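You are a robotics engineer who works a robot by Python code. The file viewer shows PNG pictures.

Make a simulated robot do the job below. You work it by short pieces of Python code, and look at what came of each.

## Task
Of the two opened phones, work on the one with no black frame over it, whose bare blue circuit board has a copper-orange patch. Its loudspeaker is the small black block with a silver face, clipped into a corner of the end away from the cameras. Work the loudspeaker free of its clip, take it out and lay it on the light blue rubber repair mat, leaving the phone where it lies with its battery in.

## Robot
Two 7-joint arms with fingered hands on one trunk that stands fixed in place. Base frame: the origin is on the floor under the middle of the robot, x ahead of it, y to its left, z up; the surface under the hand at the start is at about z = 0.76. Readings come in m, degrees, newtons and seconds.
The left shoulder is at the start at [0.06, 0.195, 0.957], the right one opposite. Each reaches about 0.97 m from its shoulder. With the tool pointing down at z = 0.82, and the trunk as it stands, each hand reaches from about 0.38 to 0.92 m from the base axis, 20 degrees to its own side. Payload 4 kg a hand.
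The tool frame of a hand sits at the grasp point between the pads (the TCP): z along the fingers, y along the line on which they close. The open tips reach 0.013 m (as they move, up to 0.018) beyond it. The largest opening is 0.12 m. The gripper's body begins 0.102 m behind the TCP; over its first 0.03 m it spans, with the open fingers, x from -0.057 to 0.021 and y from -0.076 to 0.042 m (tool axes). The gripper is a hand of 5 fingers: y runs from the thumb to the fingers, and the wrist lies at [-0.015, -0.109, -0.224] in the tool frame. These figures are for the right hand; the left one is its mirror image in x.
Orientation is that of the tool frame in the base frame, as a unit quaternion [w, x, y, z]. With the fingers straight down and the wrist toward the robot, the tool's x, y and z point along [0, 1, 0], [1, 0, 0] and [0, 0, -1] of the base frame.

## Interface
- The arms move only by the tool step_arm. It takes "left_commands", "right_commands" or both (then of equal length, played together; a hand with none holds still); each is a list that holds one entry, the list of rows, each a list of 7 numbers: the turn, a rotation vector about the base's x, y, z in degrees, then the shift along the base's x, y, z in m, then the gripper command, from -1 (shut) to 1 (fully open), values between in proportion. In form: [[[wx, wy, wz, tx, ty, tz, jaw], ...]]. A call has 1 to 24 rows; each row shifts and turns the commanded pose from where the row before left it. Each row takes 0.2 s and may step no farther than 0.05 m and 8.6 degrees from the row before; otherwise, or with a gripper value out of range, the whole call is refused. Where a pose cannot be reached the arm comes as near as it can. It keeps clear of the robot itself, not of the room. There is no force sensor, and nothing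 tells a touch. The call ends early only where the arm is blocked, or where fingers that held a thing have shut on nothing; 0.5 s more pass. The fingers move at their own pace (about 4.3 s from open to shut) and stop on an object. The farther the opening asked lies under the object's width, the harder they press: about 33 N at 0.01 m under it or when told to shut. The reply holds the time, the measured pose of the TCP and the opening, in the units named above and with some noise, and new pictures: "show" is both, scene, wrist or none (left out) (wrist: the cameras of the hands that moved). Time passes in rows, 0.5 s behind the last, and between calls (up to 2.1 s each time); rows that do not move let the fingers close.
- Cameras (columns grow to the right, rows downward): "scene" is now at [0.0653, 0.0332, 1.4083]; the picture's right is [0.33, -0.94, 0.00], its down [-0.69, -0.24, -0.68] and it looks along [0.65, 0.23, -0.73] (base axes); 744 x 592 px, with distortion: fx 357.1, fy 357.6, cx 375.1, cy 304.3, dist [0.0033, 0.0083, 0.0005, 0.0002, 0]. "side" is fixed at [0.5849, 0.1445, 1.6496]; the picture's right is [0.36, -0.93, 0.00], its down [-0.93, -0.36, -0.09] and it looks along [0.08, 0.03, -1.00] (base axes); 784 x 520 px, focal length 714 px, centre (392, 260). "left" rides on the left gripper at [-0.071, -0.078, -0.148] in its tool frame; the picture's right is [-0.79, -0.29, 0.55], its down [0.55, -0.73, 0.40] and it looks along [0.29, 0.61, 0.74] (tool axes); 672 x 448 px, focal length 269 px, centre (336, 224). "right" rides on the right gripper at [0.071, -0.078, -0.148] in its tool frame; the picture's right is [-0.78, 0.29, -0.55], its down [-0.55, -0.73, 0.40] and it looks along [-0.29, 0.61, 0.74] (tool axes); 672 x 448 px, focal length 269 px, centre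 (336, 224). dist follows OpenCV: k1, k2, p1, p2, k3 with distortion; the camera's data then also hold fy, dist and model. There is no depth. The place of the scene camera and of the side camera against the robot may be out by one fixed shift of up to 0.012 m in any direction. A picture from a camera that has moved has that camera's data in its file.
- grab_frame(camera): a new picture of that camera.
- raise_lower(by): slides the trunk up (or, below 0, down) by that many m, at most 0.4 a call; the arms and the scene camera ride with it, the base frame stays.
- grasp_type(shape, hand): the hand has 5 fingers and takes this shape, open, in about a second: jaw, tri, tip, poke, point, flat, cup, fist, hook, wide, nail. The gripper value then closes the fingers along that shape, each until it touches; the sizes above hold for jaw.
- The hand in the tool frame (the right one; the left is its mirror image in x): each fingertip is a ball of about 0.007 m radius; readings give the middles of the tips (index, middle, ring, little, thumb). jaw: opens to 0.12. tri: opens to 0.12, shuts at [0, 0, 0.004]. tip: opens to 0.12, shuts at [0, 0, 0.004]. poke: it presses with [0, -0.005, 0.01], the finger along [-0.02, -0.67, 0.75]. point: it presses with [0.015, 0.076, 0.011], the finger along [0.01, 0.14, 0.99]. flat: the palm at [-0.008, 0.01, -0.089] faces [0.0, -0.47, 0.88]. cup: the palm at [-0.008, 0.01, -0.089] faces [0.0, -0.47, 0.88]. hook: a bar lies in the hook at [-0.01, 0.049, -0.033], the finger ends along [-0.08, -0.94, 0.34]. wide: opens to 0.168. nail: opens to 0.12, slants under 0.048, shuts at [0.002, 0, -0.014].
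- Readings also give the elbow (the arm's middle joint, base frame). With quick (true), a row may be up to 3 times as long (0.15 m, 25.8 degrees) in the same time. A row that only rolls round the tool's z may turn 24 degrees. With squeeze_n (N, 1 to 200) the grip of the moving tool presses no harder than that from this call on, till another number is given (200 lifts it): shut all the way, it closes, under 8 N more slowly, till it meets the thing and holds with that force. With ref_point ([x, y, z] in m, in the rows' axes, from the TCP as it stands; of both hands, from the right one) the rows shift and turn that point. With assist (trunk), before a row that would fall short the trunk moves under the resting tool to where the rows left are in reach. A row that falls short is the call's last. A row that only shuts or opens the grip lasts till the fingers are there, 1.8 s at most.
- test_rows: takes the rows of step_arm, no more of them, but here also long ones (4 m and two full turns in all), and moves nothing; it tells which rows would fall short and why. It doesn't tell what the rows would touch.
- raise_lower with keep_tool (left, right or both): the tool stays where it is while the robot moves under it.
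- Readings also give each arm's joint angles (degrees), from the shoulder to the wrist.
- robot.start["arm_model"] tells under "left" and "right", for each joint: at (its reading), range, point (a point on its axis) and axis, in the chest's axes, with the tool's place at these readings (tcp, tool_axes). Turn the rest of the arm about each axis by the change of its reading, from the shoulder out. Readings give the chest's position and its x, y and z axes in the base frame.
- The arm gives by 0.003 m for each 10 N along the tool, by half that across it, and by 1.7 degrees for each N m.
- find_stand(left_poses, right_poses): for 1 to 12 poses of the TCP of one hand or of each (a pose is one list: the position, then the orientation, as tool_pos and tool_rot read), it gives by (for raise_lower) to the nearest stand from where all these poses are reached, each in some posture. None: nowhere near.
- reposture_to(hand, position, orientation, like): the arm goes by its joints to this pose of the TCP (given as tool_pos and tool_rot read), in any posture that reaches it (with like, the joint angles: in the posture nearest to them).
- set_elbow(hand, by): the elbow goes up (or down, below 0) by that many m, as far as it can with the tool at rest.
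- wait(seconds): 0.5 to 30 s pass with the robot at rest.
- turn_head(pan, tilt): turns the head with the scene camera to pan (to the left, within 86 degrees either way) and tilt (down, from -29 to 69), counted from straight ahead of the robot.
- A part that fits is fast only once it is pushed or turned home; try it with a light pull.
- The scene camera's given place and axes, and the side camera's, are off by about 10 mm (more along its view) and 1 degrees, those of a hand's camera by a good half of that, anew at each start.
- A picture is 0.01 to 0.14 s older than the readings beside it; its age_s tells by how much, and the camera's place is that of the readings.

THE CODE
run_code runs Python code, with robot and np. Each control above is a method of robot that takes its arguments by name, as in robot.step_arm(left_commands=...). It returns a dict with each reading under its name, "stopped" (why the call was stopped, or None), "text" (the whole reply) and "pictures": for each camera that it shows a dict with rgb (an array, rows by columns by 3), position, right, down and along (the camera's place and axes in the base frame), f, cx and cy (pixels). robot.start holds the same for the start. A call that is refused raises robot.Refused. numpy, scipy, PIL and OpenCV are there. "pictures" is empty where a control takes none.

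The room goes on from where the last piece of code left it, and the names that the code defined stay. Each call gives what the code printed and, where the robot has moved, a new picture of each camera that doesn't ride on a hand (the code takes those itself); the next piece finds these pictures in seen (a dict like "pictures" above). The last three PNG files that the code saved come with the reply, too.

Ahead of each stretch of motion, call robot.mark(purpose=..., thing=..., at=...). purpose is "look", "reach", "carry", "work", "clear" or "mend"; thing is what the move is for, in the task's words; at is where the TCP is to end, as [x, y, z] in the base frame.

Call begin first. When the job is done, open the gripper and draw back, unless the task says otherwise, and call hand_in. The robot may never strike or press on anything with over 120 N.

Request:
begin()

```text
The code runs in /workdir/runs/start0.
t: 0.0
left_tool_pos: [0.536, 0.4167, 1.0066]
left_tool_rot: [-0.001, 0.707, 0.707, -0.001]
left_opening: 0.1197
left_shape: jaw
left_fingertips: [[-0.0053, 0.0665, 0.0057], [0.0106, 0.0677, 0.0056], [0.0287, 0.0684, 0.0003], [0.0427, 0.0695, -0.0185], [0.0003, -0.0667, 0.0024]]
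left_joint angles: [7.7, -2.1, -2.2, 103.1, -15.3, 39.5, -8.4]
left_elbow: [0.0844, 0.3214, 1.286]
right_tool_pos: [0.6651, -0.1227, 0.9801]
right_tool_rot: [-0.001, 0.707, 0.707, 0.0]
right_opening: 0.1198
right_shape: jaw
right_fingertips: [[0.0057, 0.0674, 0.0047], [-0.0114, 0.0675, 0.0048], [-0.028, 0.0678, 0.0004], [-0.043, 0.0688, -0.0175], [-0.0004, -0.067, 0.0023]]
right_joint angles: [-14.9, 21.1, 6.7, 98.9, -51.3, 40.1, 48.4]
right_elbow: [0.215, -0.2616, 1.267]
trunk travel left (down, up): [-0.379, 0.211]
chest position: [0.0014, 0.0005, 0.9552]
chest axes: [[1.0, 0.0, -0.0017], [0.0, 1.0, -0.0006], [0.0017, 0.0006, 1.0]]
head pan, tilt: [19.2, 46.7]
at 0 s; pictures: scene, side
```

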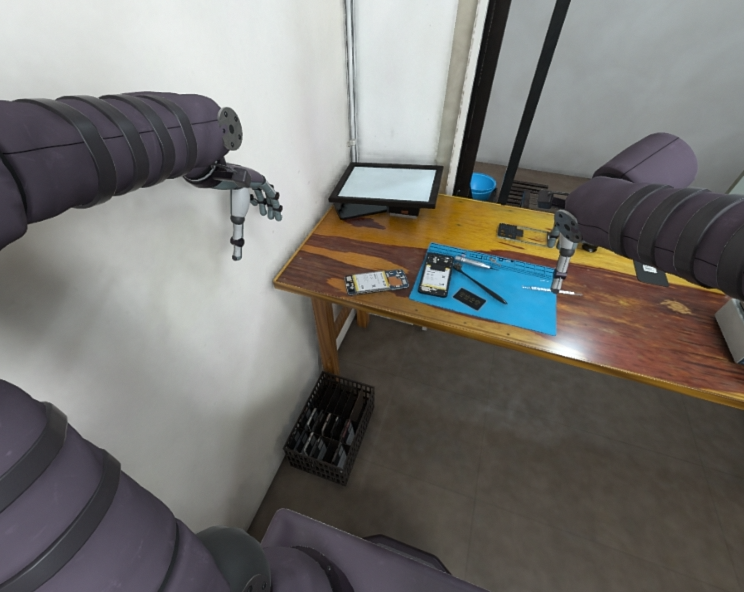

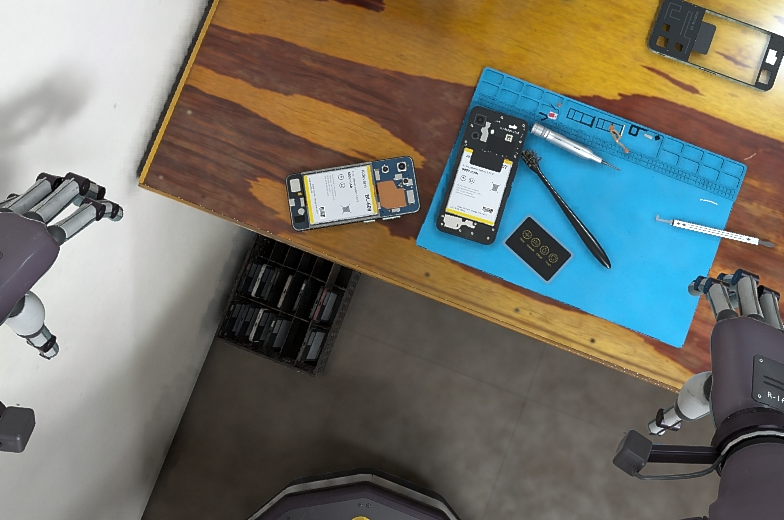

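```python
from PIL import Image
import cv2
print(robot.start.keys())
for k,v in robot.start.items():
    if k not in ('pictures',): print(k, v)
for k,p in robot.start['pictures'].items():
    print(k,{a:b for a,b in p.items() if a!='rgb'})
def crop(p,box,s,name):
    im=Image.fromarray(p['rgb']).crop(box); im=im.resize((im.width*s,im.height*s),Image.LANCZOS); im.save(name)
S=robot.start['pictures']
crop(S['side'],(270,140,440,250),7,'a.png')
crop(S['scene'],(330,250,430,310),10,'b.png')
```

```text
dict_keys(['stopped', 'text', 't', 'left_tool_pos', 'left_tool_rot', 'left_opening', 'left_shape', 'left_fingertips', 'left_joint angles', 'left_elbow', 'right_tool_pos', 'right_tool_rot', 'right_opening', 'right_shape', 'right_fingertips', 'right_joint angles', 'right_elbow', 'trunk travel left (down, up)', 'chest position', 'chest axes', 'head pan, tilt', 'pictures', 'arm_model'])
stopped None
text t: 0.0
left_tool_pos: [0.536, 0.4167, 1.0066]
left_tool_rot: [-0.001, 0.707, 0.707, -0.001]
left_opening: 0.1197
left_shape: jaw
left_fingertips: [[-0.0053, 0.0665, 0.0057], [0.0106, 0.0677, 0.0056], [0.0287, 0.0684, 0.0003], [0.0427, 0.0695, -0.0185], [0.0003, -0.0667, 0.0024]]
left_joint angles: [7.7, -2.1, -2.2, 103.1, -15.3, 39.5, -8.4]
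left_elbow: [0.0844, 0.3214, 1.286]
right_tool_pos: [0.6651, -0.1227, 0.9801]
right_tool_rot: [-0.001, 0.707, 0.707, 0.0]
right_opening: 0.1198
right_shape: jaw
right_fingertips: [[0.0057, 0.0674, 0.0047], [-0.0114, 0.0675, 0.0048], [-0.028, 0.0678, 0.0004], [-0.043, 0.0688, -0.0175], [-0.0004, -0.067, 0.0023]]
right_joint angles: [-14.9, 21.1, 6.7, 98.9, -51.3, 40.1, 48.4]
right_elbow: [0.215, -0.2616, 1.267]
trunk travel left (down, up): [-0.379, 0.211]
chest position: [0.0014, 0.0005, 0.9552]
chest axes: [[1.0, 0.0, -0.0017], [0.0, 1.0, -0.0006], [0.0017, 0.0006, 1.0]]
head pan, tilt: [19.2, 46.7]
t 0.0
left_tool_pos [0.536, 0.4167, 1.0066]
left_tool_rot [-0.001, 0.707, 0.707, -0.001]
left_opening 0.1197
left_shape jaw
left_fingertips [[-0.0053, 0.0665, 0.0057], [0.0106, 0.0677, 0.0056], [0.0287, 0.0684, 0.0003], [0.0427, 0.0695, -0.0185], [0.0003, -0.0667, 0.0024]]
left_joint angles [7.7, -2.1, -2.2, 103.1, -15.3, 39.5, -8.4]
left_elbow [0.0844, 0.3214, 1.286]
right_tool_pos [0.6651, -0.1227, 0.9801]
right_tool_rot [-0.001, 0.707, 0.707, 0.0]
right_opening 0.1198
right_shape jaw
right_fingertips [[0.0057, 0.0674, 0.0047], [-0.0114, 0.0675, 0.0048], [-0.028, 0.0678, 0.0004], [-0.043, 0.0688, -0.0175], [-0.0004, -0.067, 0.0023]]
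right_joint angles [-14.9, 21.1, 6.7, 98.9, -51.3, 40.1, 48.4]
right_elbow [0.215, -0.2616, 1.267]
trunk travel left (down, up) [-0.379, 0.211]
chest position [0.0014, 0.0005, 0.9552]
chest axes [[1.0, 0.0, -0.0017], [0.0, 1.0, -0.0006], [0.0017, 0.0006, 1.0]]
head pan, tilt [19.2, 46.7]
arm_model {'left': {'at': [7.67, -2.11, -2.21, 103.13, -15.25, 39.47, -8.36], 'range': [[-129.0, 129.0], [-84.0, 118.0], [-147.0, 147.0], [2.0, 147.0], [-164.0, 164.0], [-115.0, 115.0], [-172.0, 172.0]], 'point': [[0.0587, 0.1372, -0.1557], [0.0584, 0.1941, 0.0005], [0.0544, 0.2297, 0.0999], [0.0821, 0.3195, 0.331], [0.1986, 0.3439, 0.3387], [0.4238, 0.4303, 0.2763], [0.466, 0.4304, 0.2205]], 'axis': [[-0.0016, 0.3423, 0.9396], [-0.133, 0.9312, -0.3395], [0.0381, -0.3375, -0.9406], [-0.1711, 0.9251, -0.3389], [-0.9674, -0.0926, 0.2356], [-0.116, 0.9894, -0.0873], [-0.6038, -0.0004, 0.7972]], 'slides': [False, False, False, False, False, False, False], 'tcp': [0.5329, 0.4155, 0.0529], 'tool_axes': [[-0.0001, 1.0, 0.0005], [1.0, 0.0001, 0.0024], [0.0024, 0.0005, -1.0]]}, 'right': {'at': [-14.93, 21.09, 6.66, 98.86, -51.33, 40.14, 48.45], 'range': [[-129.0, 129.0], [-84.0, 118.0], [-147.0, 147.0], [2.0, 147.0], [-164.0, 164.0], [-115.0, 115.0], [-172.0, 172.0]], 'point': [[0.0587, -0.1381, -0.1558], [0.0584, -0.1952, 0.0003], [0.095, -0.2199, 0.0963], [0.213, -0.2604, 0.3124], [0.3217, -0.2118, 0.3052], [0.5534, -0.1388, 0.25], [0.5957, -0.1388, 0.1942]], 'axis': [[0.0016, 0.3435, -0.9392], [-0.2581, 0.9075, 0.3314], [0.3461, -0.2334, 0.9087], [-0.3609, 0.8609, 0.3586], [0.8024, 0.4827, -0.3511], [-0.5966, 0.6636, -0.4513], [0.6036, 0.0005, -0.7973]], 'slides': [False, False, False, False, False, False, False], 'tcp': [0.6625, -0.1237, 0.0266], 'tool_axes': [[0.0, 1.0, 0.0006], [1.0, 0.0, 0.0023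], [0.0023, 0.0006, -1.0]]}}
scene {'position': array([0.0653, 0.0332, 1.4083]), 'right': array([ 0.3291, -0.9443,  0.    ]), 'down': array([-0.6888, -0.24  , -0.684 ]), 'along': array([ 0.646 ,  0.2251, -0.7294]), 'f': 357.1, 'cx': 375.1, 'cy': 304.3, 'fy': 357.6, 'dist': array([0.0033, 0.0083, 0.0005, 0.0002, 0.    ]), 'model': 'radial', 'age_s': 0.102}
right {'position': array([ 0.5876, -0.0509,  1.1263]), 'right': array([ 0.2905, -0.7838,  0.5488]), 'down': array([-0.7355, -0.5498, -0.3959]), 'along': array([ 0.6121, -0.2886, -0.7363]), 'f': 269.2, 'cx': 336.0, 'cy': 224.0, 'age_s': 0.114}
left {'position': array([0.458 , 0.3451, 1.1543]), 'right': array([-0.2924, -0.7852, -0.5459]), 'down': array([-0.7351,  0.5497, -0.3968]), 'along': array([ 0.6116,  0.2853, -0.7379]), 'f': 269.2, 'cx': 336.0, 'cy': 224.0, 'age_s': 0.119}
side {'position': array([0.5849, 0.1445, 1.6496]), 'right': array([ 0.3586, -0.9335,  0.    ]), 'down': array([-0.93  , -0.3572, -0.0869]), 'along': array([ 0.0811,  0.0312, -0.9962]), 'f': 714.3, 'cx': 392.0, 'cy': 260.0, 'age_s': 0.096}
at 0 s; pictures: a.png, b.png
```

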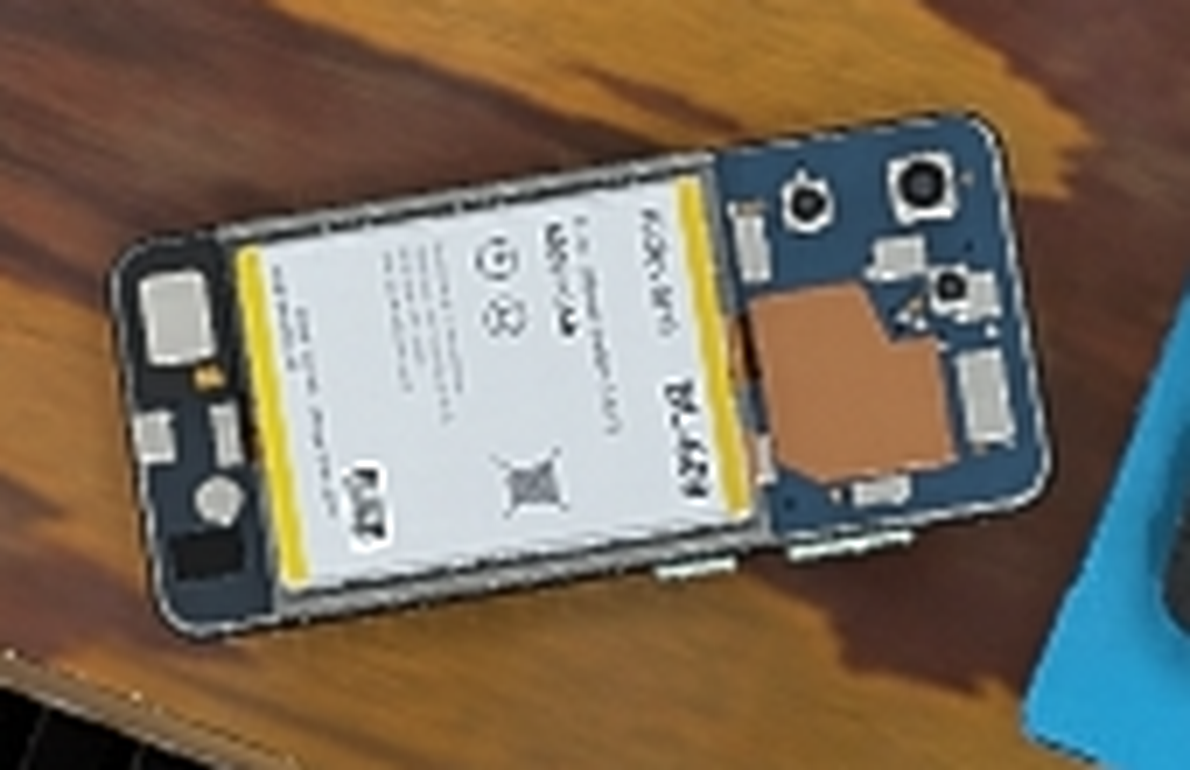

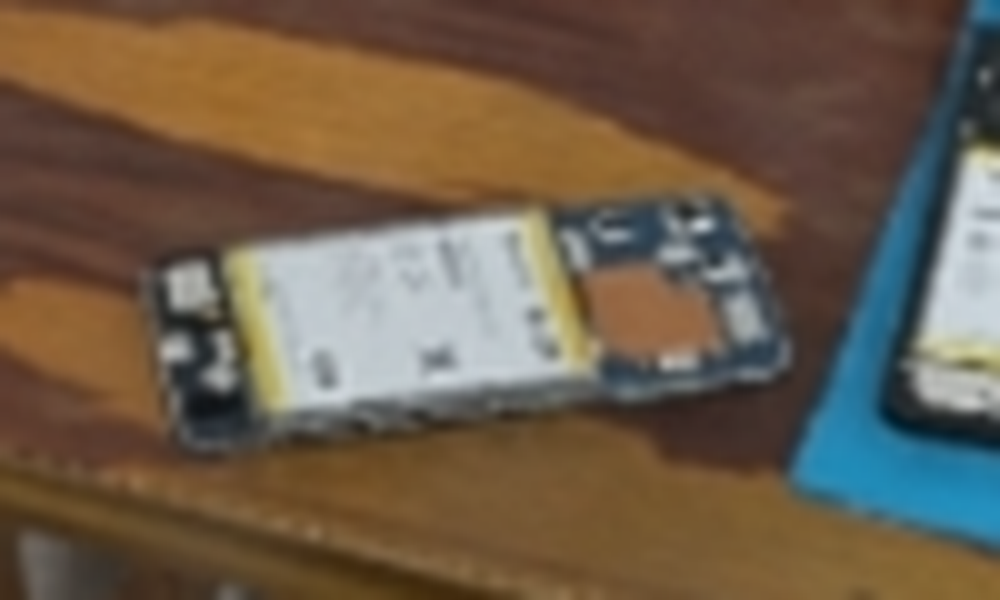

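```python
from scipy.spatial.transform import Rotation as Rot
np.set_printoptions(precision=4,suppress=True)
def ray(p,u,v):
    if 'dist' in p:
        K=np.array([[p['f'],0,p['cx']],[0,p['fy'],p['cy']],[0,0,1]])
        x,y=cv2.undistortPoints(np.array([[[u,v]]],float),K,np.array(p['dist']))[0,0]
    else:
        x,y=(u-p['cx'])/p['f'],(v-p['cy'])/p['f']
    d=x*p['right']+y*p['down']+p['along']; return np.array(p['position']),d/np.linalg.norm(d)
def onz(p,u,v,z):
    o,d=ray(p,u,v); return o+d*(z-o[2])/d[2]
def tri(rs):
    A=np.zeros((3,3));b=np.zeros(3)
    for o,d in rs:
        M=np.eye(3)-np.outer(d,d);A+=M;b+=M@o
    x=np.linalg.solve(A,b); return x,[np.linalg.norm(np.cross(x-o,d)) for o,d in rs]
def proj(p,X):
    d=np.array(X)-p['position']; z=d@p['along']
    return np.array([p['cx']+p['f']*(d@p['right'])/z,p['cy']+p.get('fy',p['f'])*(d@p['down'])/z])
pairs={'spk':((177,317),(190,283)),'cam':((922,185),(688,214)),'yel1':((247,250),(235,253)),'yel2':((295,583),(277,410)),'yel3':((685,180),(535,212)),'yel4':((738,515),(582,365)),'mat':((1025,728),(792,485))}
for k,(a,b) in pairs.items():
    a=(270+a[0]/7,140+a[1]/7); b=(330+b[0]/10,250+b[1]/10)
    print(k,tri([ray(S['side'],*a),ray(S['scene'],*b)]),onz(S['side'],*a,0.768),onz(S['scene'],*b,0.768))
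Image.fromarray(S['left']['rgb']).resize((1344,896),Image.LANCZOS).save('a.png')
Image.fromarray(S['right']['rgb']).resize((1344,896),Image.LANCZOS).save('b.png')
fr=[robot.grab_frame(camera='side')['pictures']['side'] for i in range(8)]
m=dict(fr[0]); m['rgb']=np.mean([f['rgb'] for f in fr],0).astype(np.uint8); side0=m
crop(m,(278,165,328,235),14,'c.png')
```

```text
spk (array([0.6998, 0.3229, 0.7672]), [np.float64(0.004188618395721678), np.float64(0.004188618395721864)]) [0.7008 0.3186 0.768 ] [0.6984 0.3267 0.768 ]
cam (array([0.7703, 0.207 , 0.7665]), [np.float64(0.0040152458726678665), np.float64(0.00401524587266788)]) [0.7709 0.203  0.768 ] [0.7678 0.2105 0.768 ]
yel1 (array([0.7157, 0.3161, 0.7662]), [np.float64(0.004475704941538257), np.float64(0.004475704941538303)]) [0.7166 0.3114 0.768 ] [0.7132 0.3198 0.768 ]
yel2 (array([0.663 , 0.2848, 0.7671]), [np.float64(0.003449922444556465), np.float64(0.0034499224445563425)]) [0.6638 0.2813 0.768 ] [0.6616 0.2879 0.768 ]
yel3 (array([0.7558, 0.2462, 0.7679]), [np.float64(0.003428576442769751), np.float64(0.003428576442769781)]) [0.7566 0.2429 0.768 ] [0.755  0.2496 0.768 ]
yel4 (array([0.7025, 0.2157, 0.7691]), [np.float64(0.0036508826872426407), np.float64(0.0036508826872426944)]) [0.7035 0.2122 0.768 ] [0.7028 0.2196 0.768 ]
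mat (array([0.6861, 0.1546, 0.7616]), [np.float64(0.0036862759753625907), np.float64(0.0036862759753626094)]) [0.6862 0.151  0.768 ] [0.6791 0.157  0.768 ]
at 0 s; pictures: a.png, b.png, c.png
```

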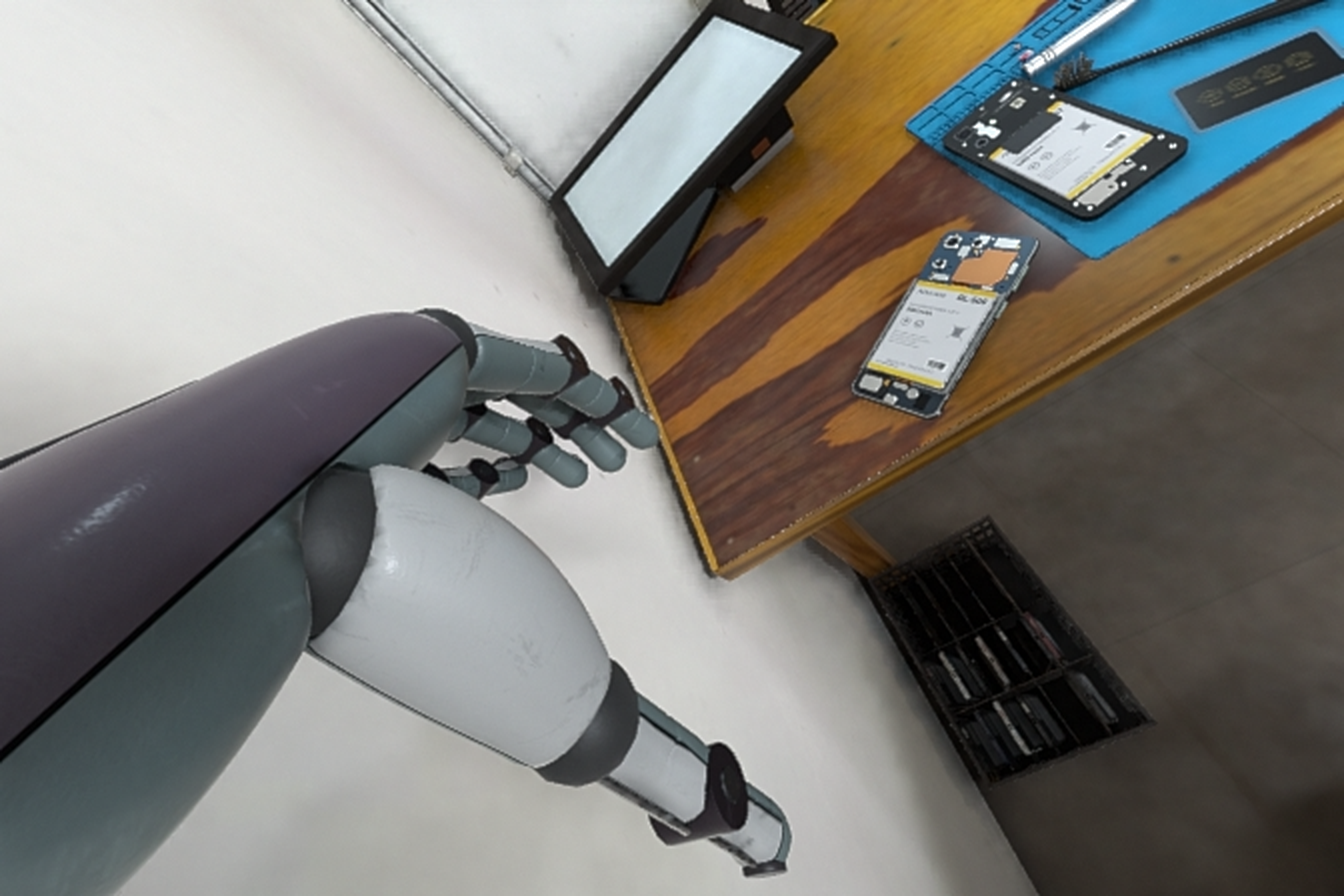

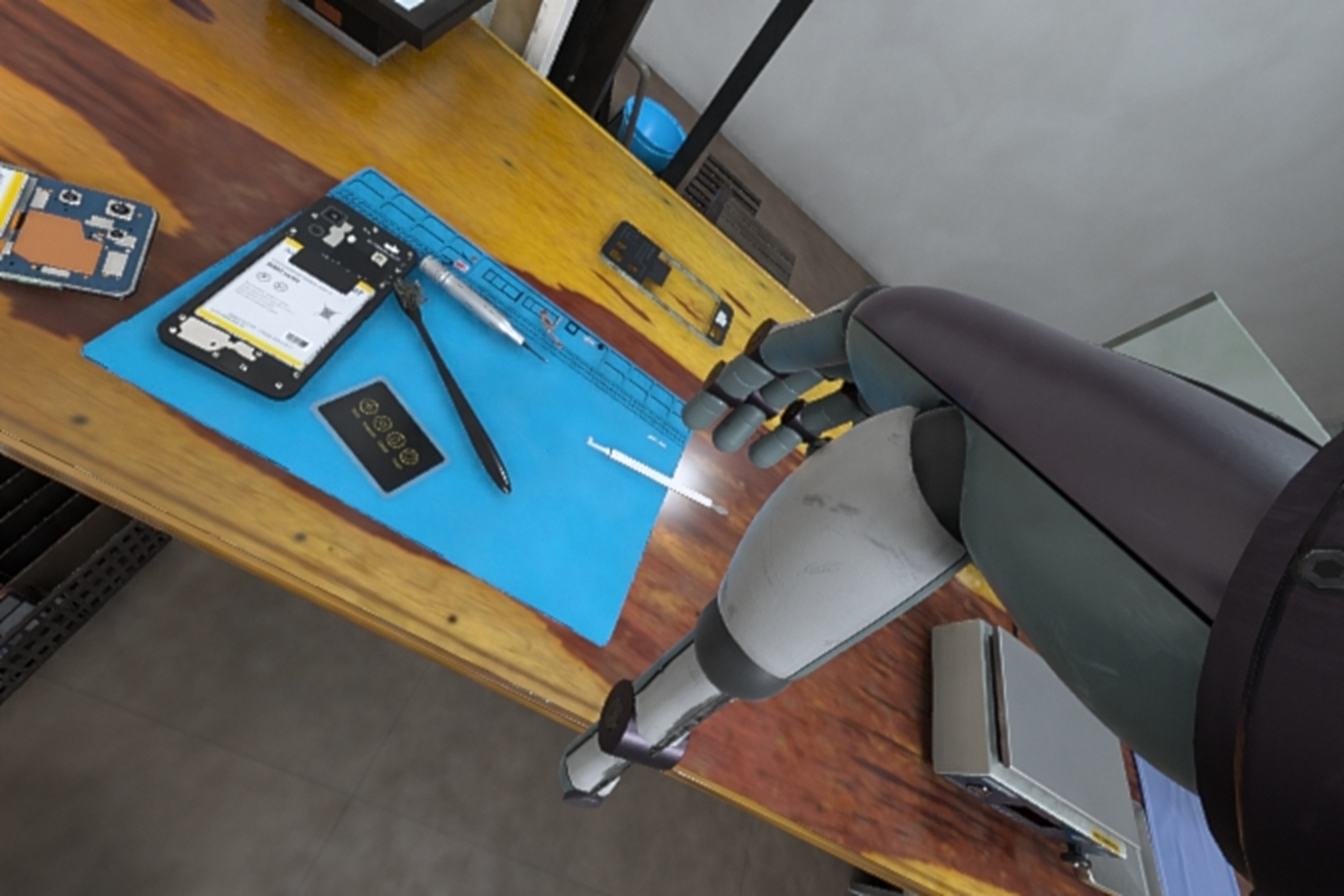

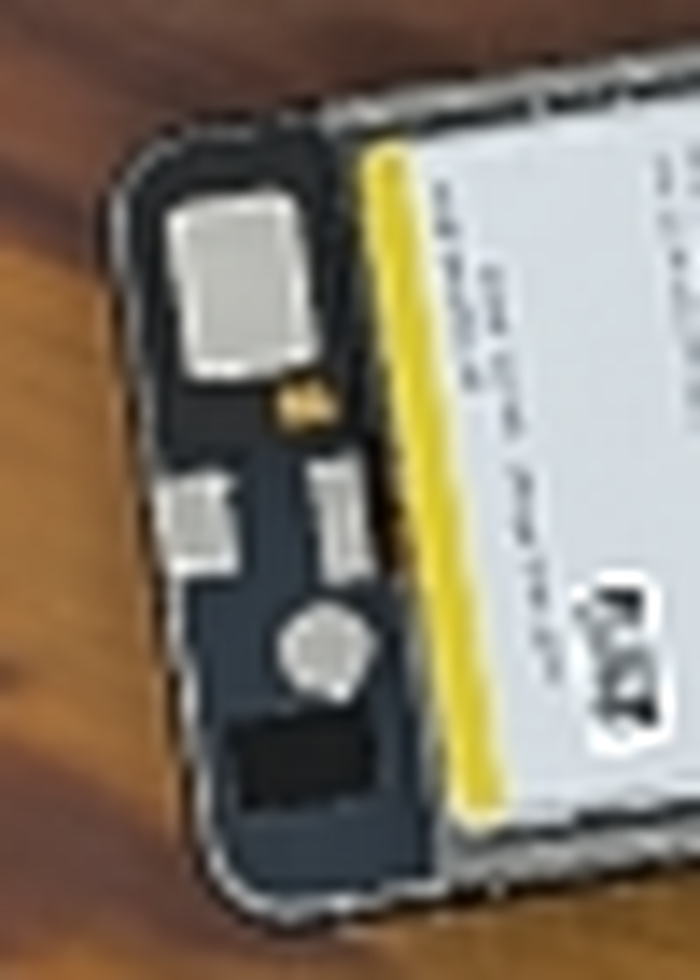

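```python
def avg(cam,n=8):
    fr=[robot.grab_frame(camera=cam)['pictures'][cam] for i in range(n)]
    m=dict(fr[0]); m['rgb']=np.mean([f['rgb'] for f in fr],0)
    for k in ('position','right','down','along'): m[k]=np.mean([f[k] for f in fr],0)
    return m
def crop(p,box,s,name=None,g=1.0):
    a=np.asarray(p['rgb'],np.float32)[box[1]:box[3],box[0]:box[2]]
    a=cv2.resize(a,None,fx=s,fy=s,interpolation=cv2.INTER_CUBIC)
    a=(255*(np.clip(a,0,255)/255)**g).astype(np.uint8)
    if name: Image.fromarray(a).save(name)
    return a
side0=avg('side',16); left0=avg('left',16); scene0=avg('scene',16); right0=avg('right',8)
crop(side0,(280,168,316,208),24,'a.png',0.5)
crop(left0,(418,172,478,216),18,'b.png',0.55)
crop(scene0,(338,268,368,300),28,'c.png',0.55)
```

```text
at 0 s; pictures: a.png, b.png, c.png
```

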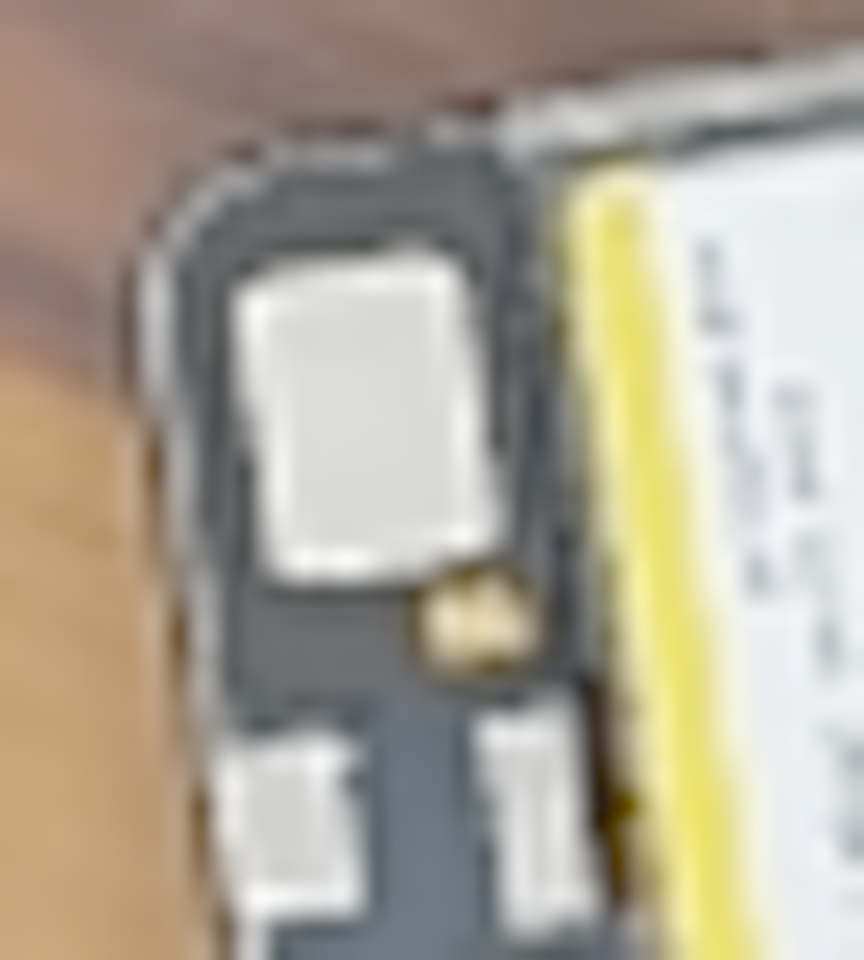

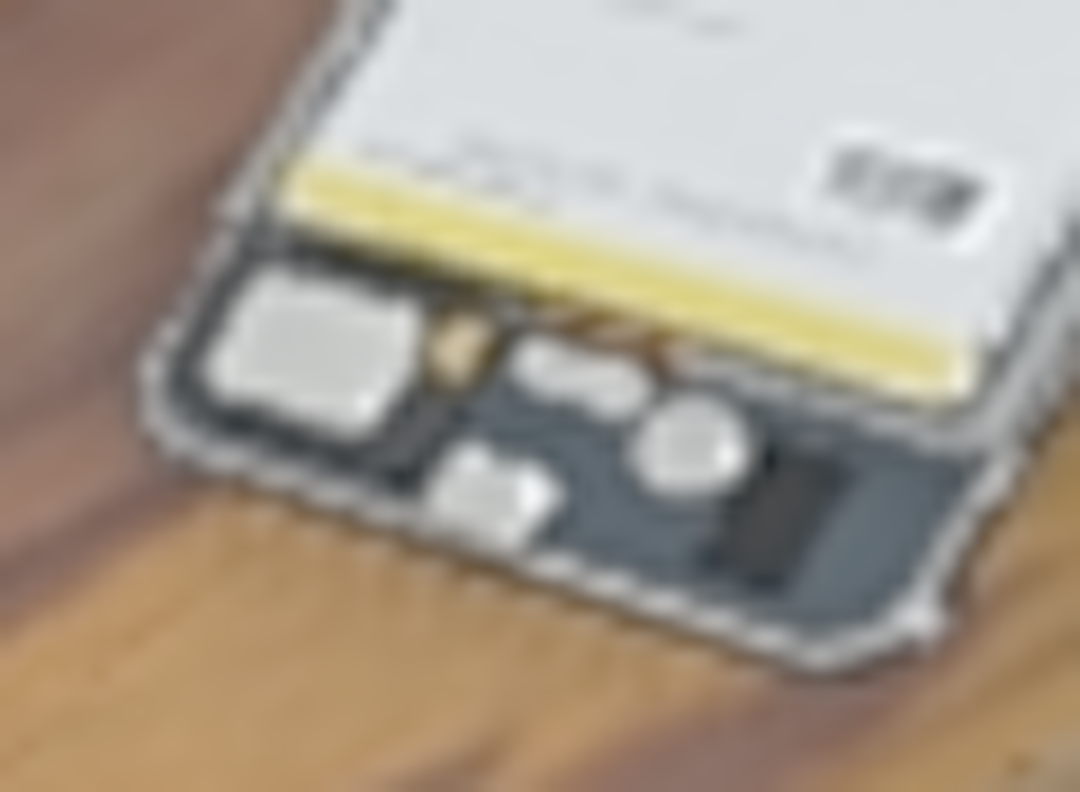

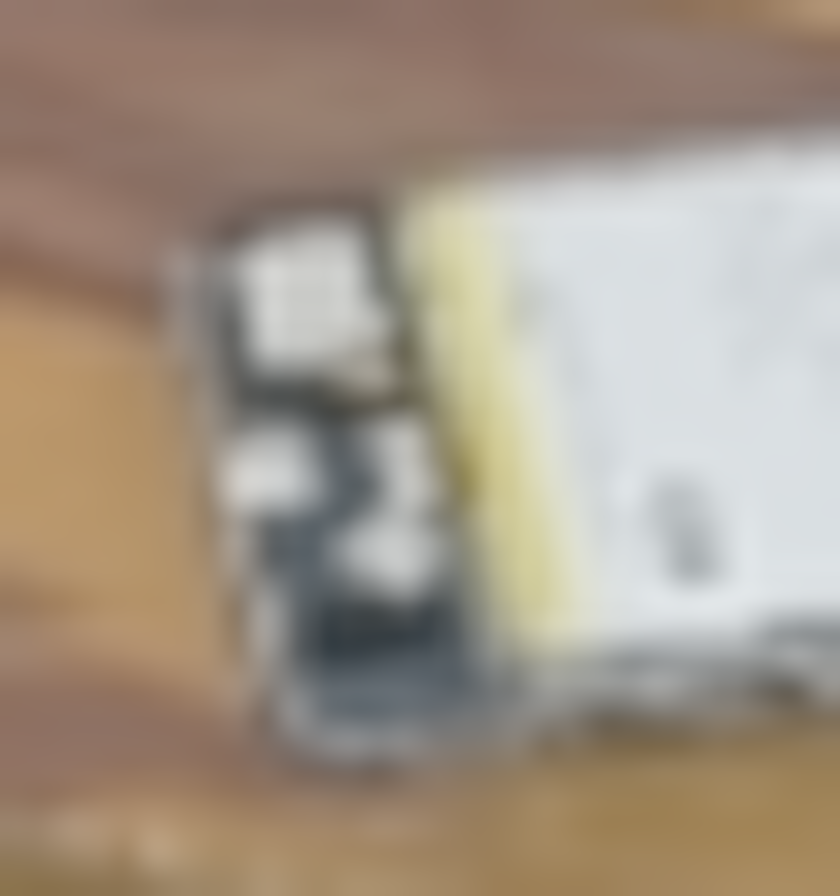

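```python
az=np.radians(30.3); U=np.array([np.cos(az),np.sin(az),0]); V=np.array([np.sin(az),-np.cos(az),0]); Z=np.array([0,0,1.])
def projN(p,X):
    d=X-p['position']; z=d@p['along']; x=(d@p['right'])/z; y=(d@p['down'])/z
    if 'dist' in p:
        k1,k2,p1,p2,k3=p['dist']; r2=x*x+y*y; c=1+k1*r2+k2*r2*r2
        x,y=x*c+2*p1*x*y+p2*(r2+2*x*x), y*c+p1*(r2+2*y*y)+2*p2*x*y
    return p['cx']+p['f']*x, p['cy']+p.get('fy',p['f'])*y
def rect(p,C,vr=(-0.02,0.165),ur=(-0.07,0.025),res=0.0002):
    vs=np.arange(vr[0],vr[1],res); us=np.arange(ur[1],ur[0],-res)
    X=C+vs[None,:,None]*V+us[:,None,None]*U
    a,b=projN(p,X)
    return cv2.remap(np.asarray(p['rgb'],np.float32),(a-0.5).astype(np.float32),(b-0.5).astype(np.float32),cv2.INTER_CUBIC)
def gam(a,g=0.6): return (255*(np.clip(a,0,255)/255)**g).astype(np.uint8)
cs=onz(side0,280+367/24,168+420/24,0.768); cl=onz(left0,418+313/18,172+350/18,0.768); cc=onz(scene0,338+308/28,268+292/28,0.768)
print(cs,cl,cc)
print(tri([ray(side0,280+367/24,168+420/24),ray(left0,418+313/18,172+350/18)]))
Image.fromarray(np.vstack([gam(rect(side0,cs)),gam(rect(left0,cl)),gam(rect(scene0,cc))])).save('a.png')
```

```text
[0.7006 0.3185 0.768 ] [0.7148 0.3143 0.768 ] [0.6979 0.3265 0.768 ]
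(array([0.6981, 0.315 , 0.7918]), [np.float64(0.0013619158371265662), np.float64(0.001361915837126591)])
at 0 s; pictures: a.png
```

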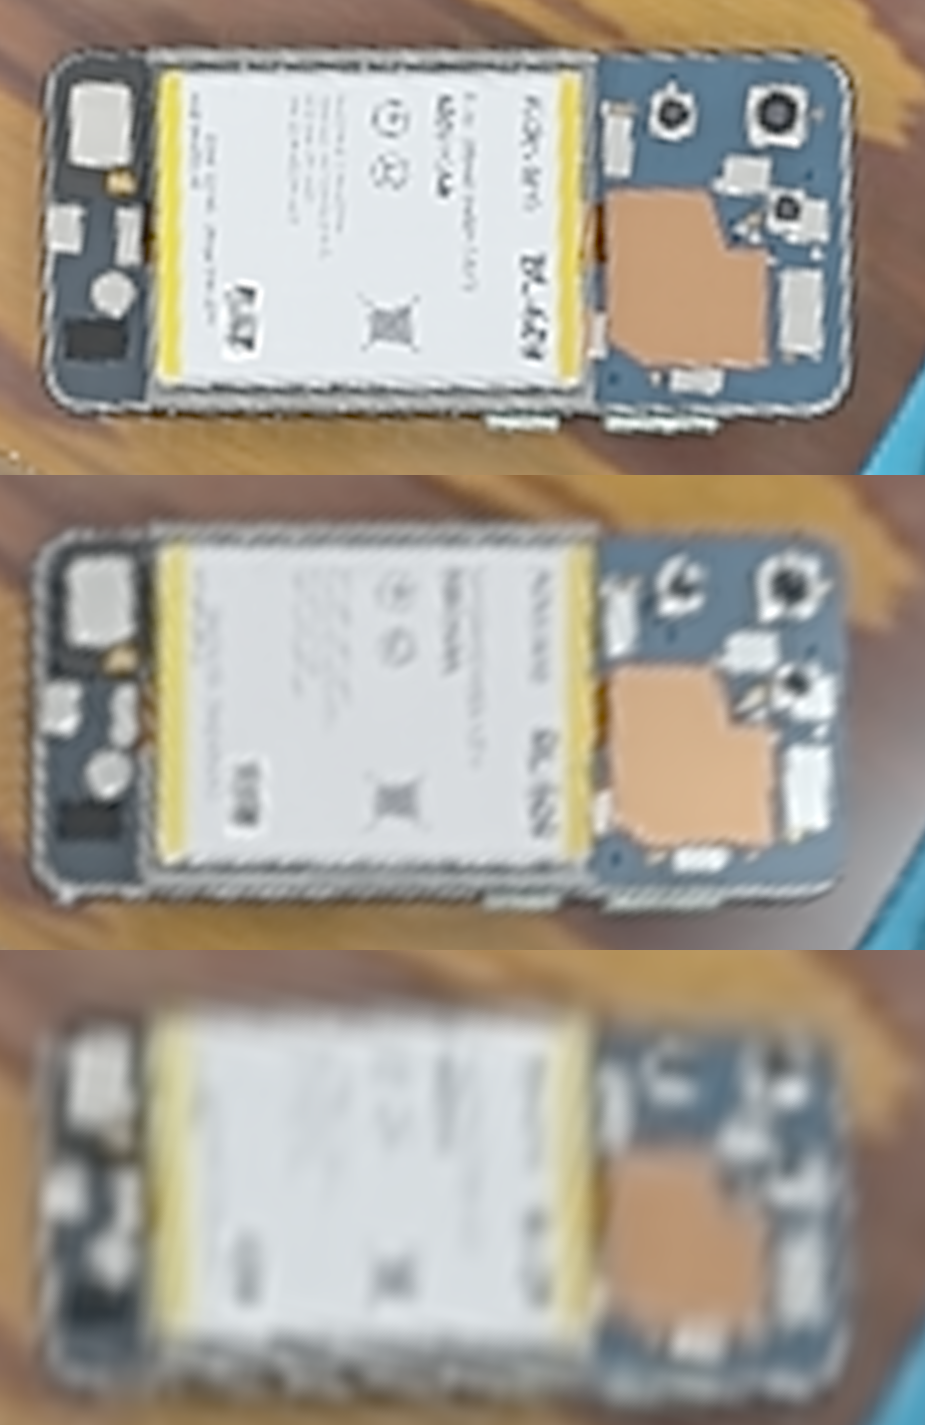

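```python
robot.mark(purpose="reach",thing="loudspeaker",at=[0.70,0.32,0.83])
r=robot.grasp_type(shape='nail',hand='left'); print(r['text'])
r=robot.grasp_type(shape='poke',hand='right'); print(r['text'])
last=r
L=avg('left',3);Rr=avg('right',3)
crop(L,(0,0,672,448),2,'a.png');crop(Rr,(0,0,672,448),2,'b.png')
```

```text
t: 0.9
left_tool_pos: [0.5361, 0.4171, 1.0067]
left_tool_rot: [0.0, 0.707, 0.707, -0.002]
left_opening: 0.1198
left_shape: nail
left_fingertips: [[0.0001, 0.0672, 0.0053], [0.0083, -0.0073, -0.0526], [0.0235, -0.0112, -0.0605], [0.038, -0.0124, -0.0678], [0.0004, -0.0674, 0.0018]]
left_joint angles: [7.7, -2.1, -2.2, 103.0, -15.2, 39.5, -8.4]
left_elbow: [0.0831, 0.3203, 1.288]
right_tool_pos: [0.6652, -0.1224, 0.9803]
right_tool_rot: [0.0, 0.707, 0.707, -0.001]
right_opening: 0.1198
right_shape: jaw
right_fingertips: [[0.0057, 0.0674, 0.0047], [-0.0114, 0.0675, 0.0048], [-0.028, 0.0678, 0.0004], [-0.043, 0.0688, -0.0175], [-0.0004, -0.067, 0.0023]]
right_joint angles: [-14.9, 21.2, 6.7, 98.7, -51.3, 40.3, 48.4]
right_elbow: [0.2184, -0.259, 1.2671]
trunk travel left (down, up): [-0.379, 0.211]
chest position: [0.0014, 0.0005, 0.9552]
chest axes: [[1.0, 0.0, -0.0016], [0.0, 1.0, -0.0006], [0.0016, 0.0006, 1.0]]
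head pan, tilt: [19.2, 46.7]
t: 2.5
left_tool_pos: [0.5361, 0.417, 1.0066]
left_tool_rot: [0.0, 0.707, 0.707, -0.002]
left_opening: 0.1198
left_shape: nail
left_fingertips: [[0.0001, 0.0672, 0.0053], [0.0084, -0.0072, -0.0561], [0.0239, -0.0103, -0.0653], [0.0364, -0.0112, -0.0735], [0.0004, -0.0674, 0.0018]]
left_joint angles: [7.7, -2.0, -2.2, 103.0, -15.2, 39.6, -8.4]
left_elbow: [0.0831, 0.3203, 1.288]
right_tool_pos: [0.6651, -0.1224, 0.9805]
right_tool_rot: [0.0, 0.707, 0.707, -0.001]
right_opening: 0.0001
right_shape: poke
right_fingertips: [[-0.0004, 0.007, 0.0084], [-0.0092, -0.0072, -0.0543], [-0.0247, -0.0098, -0.0623], [-0.0375, -0.0128, -0.0645], [0.0129, 0.0098, -0.0439]]
right_joint angles: [-15.0, 21.1, 6.7, 98.8, -51.3, 40.3, 48.4]
right_elbow: [0.2184, -0.259, 1.2671]
trunk travel left (down, up): [-0.379, 0.211]
chest position: [0.0013, 0.0005, 0.9552]
chest axes: [[1.0, 0.0, -0.0016], [0.0, 1.0, -0.0006], [0.0016, 0.0006, 1.0]]
head pan, tilt: [19.2, 46.7]
at 2 s; pictures: scene, side, a.png, b.png
```

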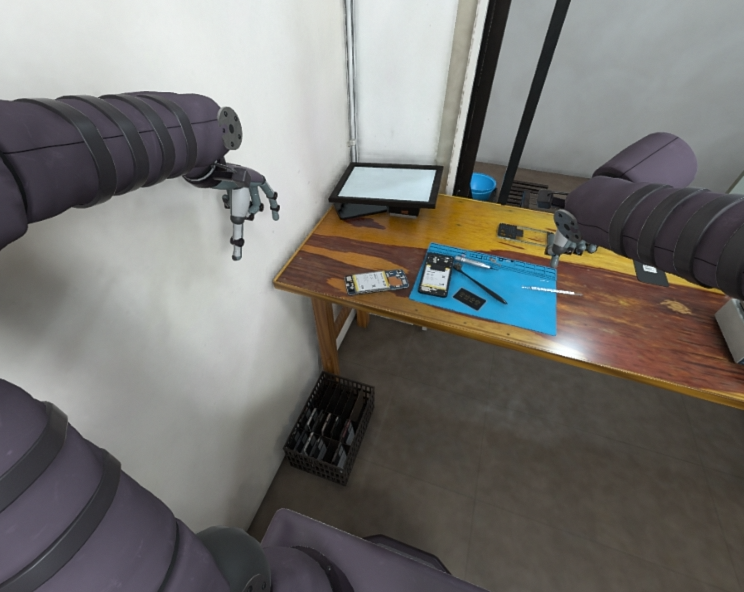

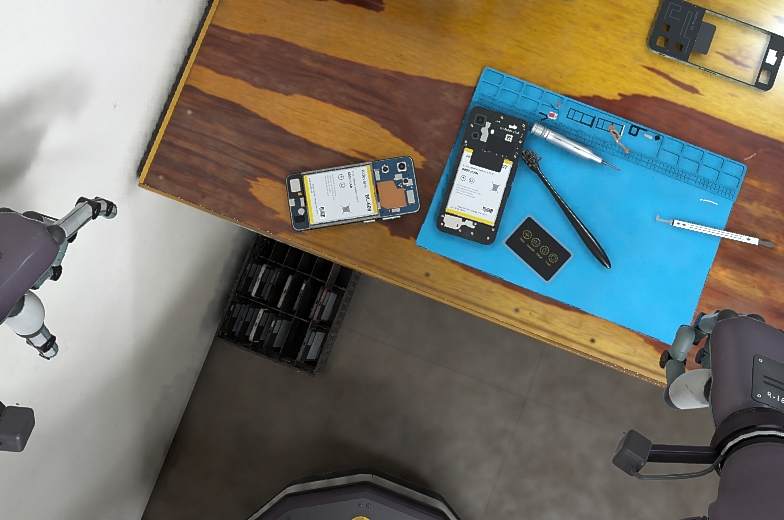

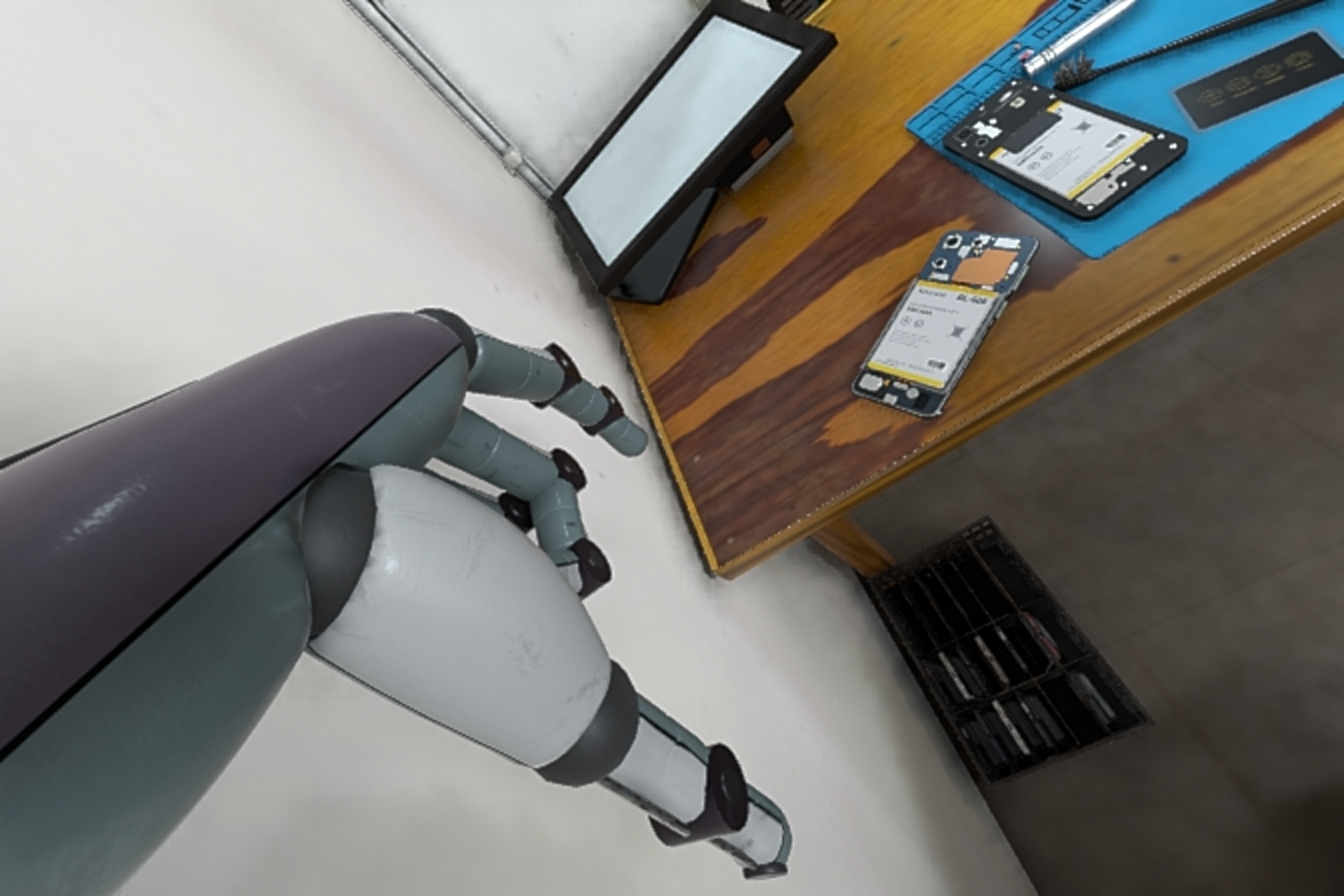

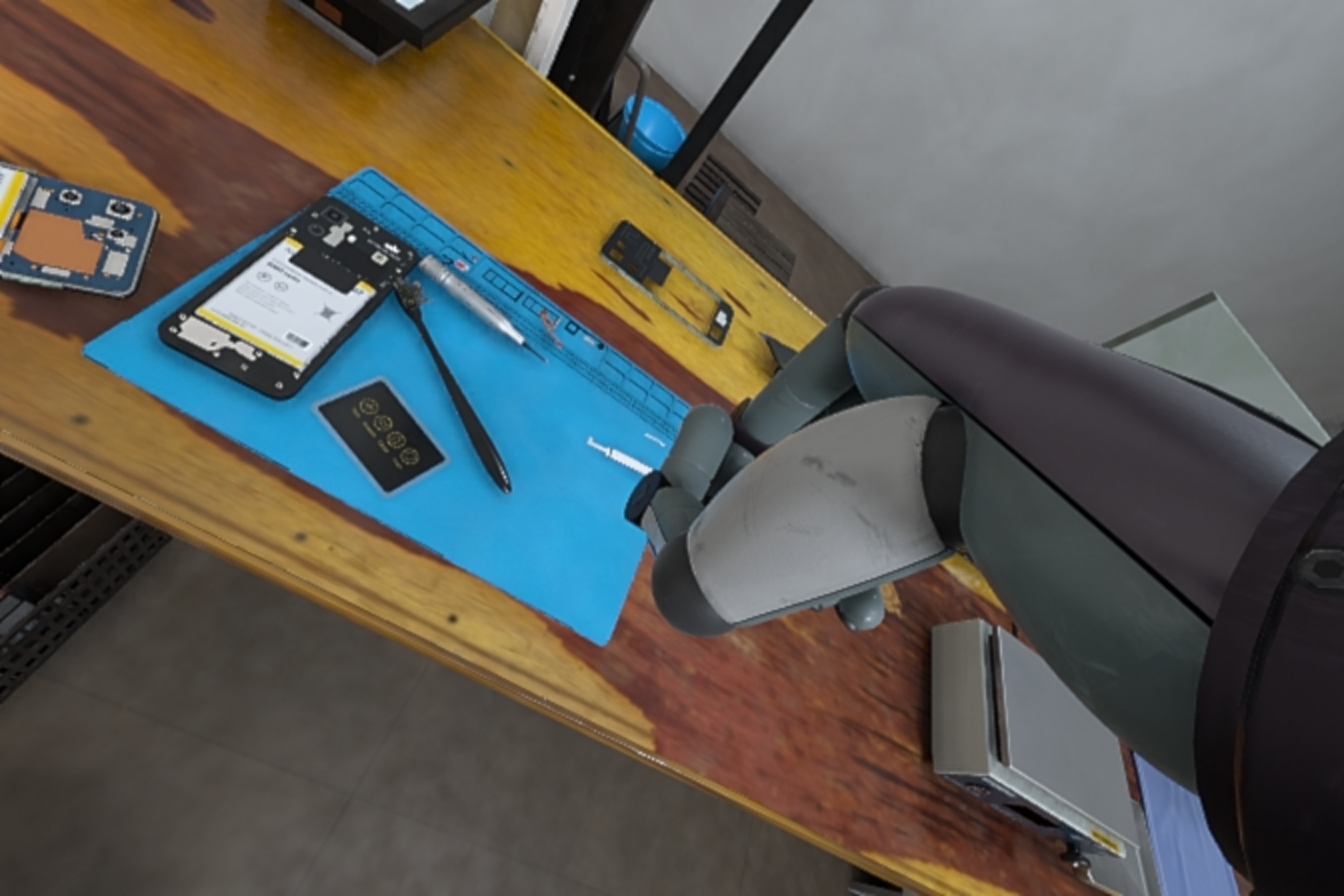

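```python
def q2R(q): return Rot.from_quat([q[1],q[2],q[3],q[0]])
def R2q(R): q=R.as_quat(); return [q[3],q[0],q[1],q[2]]
R0=Rot.from_matrix(np.array([[0,1,0],[1,0,0],[0,0,-1.]]).T)
def ori(azd,tilt=0,roll=0):
    # tilt>0: fingers point more forward ; roll about the horizontal forward axis (>0: body leans right)
    return Rot.from_euler('z',azd,degrees=True)*Rot.from_euler('x',roll,degrees=True)*Rot.from_euler('y',-tilt,degrees=True)*R0
cmd={'left':dict(p=np.array([0.5361,0.417,1.0066]),R=R0,g=1.0),'right':dict(p=np.array([0.6651,-0.1224,0.9803]),R=R0,g=1.0)}
def g_of(w): return float(np.clip(-1+2*w/0.12,-1,1))
def rows_from(hand,poses):
    p,R=cmd[hand]['p'],cmd[hand]['R']; rows=[]
    for (p2,R2,g) in poses:
        rows.append([*map(float,(R2*R.inv()).as_rotvec(degrees=True)),*map(float,p2-p),float(g)]); p,R=p2,R2
    return rows
def line(hand,p=None,R=None,g=None,n=10,ease=True,frm=None):
    c=frm or cmd[hand]; p=c['p'] if p is None else np.array(p,float); R=c['R'] if R is None else R; g=c['g'] if g is None else g
    rv=(R*c['R'].inv()).as_rotvec(); out=[]
    for i in range(1,n+1):
        s=i/n
        if ease: s=0.5*s+0.5*(3*s*s-2*s**3)
        out.append((c['p']+s*(p-c['p']),Rot.from_rotvec(rv*s)*c['R'],g))
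    return out
def brief(r,hands=('left','right')):
    print('t',r['t'],'stopped',r['stopped'])
    for h in hands:
        e=(q2R(r[h+'_tool_rot'])*cmd[h]['R'].inv()).as_rotvec(degrees=True)
        print(h,'pos',r[h+'_tool_pos'],'err mm',np.round(1000*(np.array(r[h+'_tool_pos'])-cmd[h]['p']),1),'rot err',np.round(e,2),'open',r[h+'_opening'],'idx',r[h+'_fingertips'][0],'thumb',r[h+'_fingertips'][4])
log=[]
def go(left=None,right=None,**kw):
    global last
    a={}
    if left: a['left_commands']=[rows_from('left',left)]
    if right: a['right_commands']=[rows_from('right',right)]
    r=robot.step_arm(**a,**kw)
    for h,ps in (('left',left),('right',right)):
        if ps: cmd[h]=dict(p=ps[-1][0],R=ps[-1][1],g=ps[-1][2])
    last=r; log.append(r); brief(r); return r
views=[(left0,robot.start)]
P1=np.array([0.665,0.341,0.875])
ps=line('left',P1,ori(24),g_of(0.040),n=10)
print(robot.test_rows(left_commands=[rows_from('left',ps+[(np.array([0.70,0.32,0.77]),ori(30.3),g_of(0.04))])])['text'])
go(left=ps)
L1=avg('left',6); views.append((L1,last)); crop(L1,(0,0,672,448),2,'a.png')
```

```text
every row is in reach
left fingertips at the last pose, as now bent (base frame): [[0.757, 0.353, 0.766], [0.689, 0.322, 0.827], [0.678, 0.335, 0.836], [0.671, 0.345, 0.844], [0.641, 0.285, 0.77]]
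t 5.2 stopped None
left pos [0.6649, 0.3399, 0.8744] err mm [-0.1 -1.1 -0.6] rot err [-0.1   0.06 -0.08] open 0.0394 idx [0.0, 0.0267, -0.0136] thumb [-0.0002, -0.0278, -0.014]
right pos [0.6651, -0.1226, 0.9803] err mm [ 0.  -0.2  0. ] rot err [-0.08  0.08  0.  ] open 0.0001 idx [-0.0003, -0.0004, 0.0051] thumb [0.0067, 0.0042, -0.0473]
at 5 s; pictures: scene, side, a.png
```

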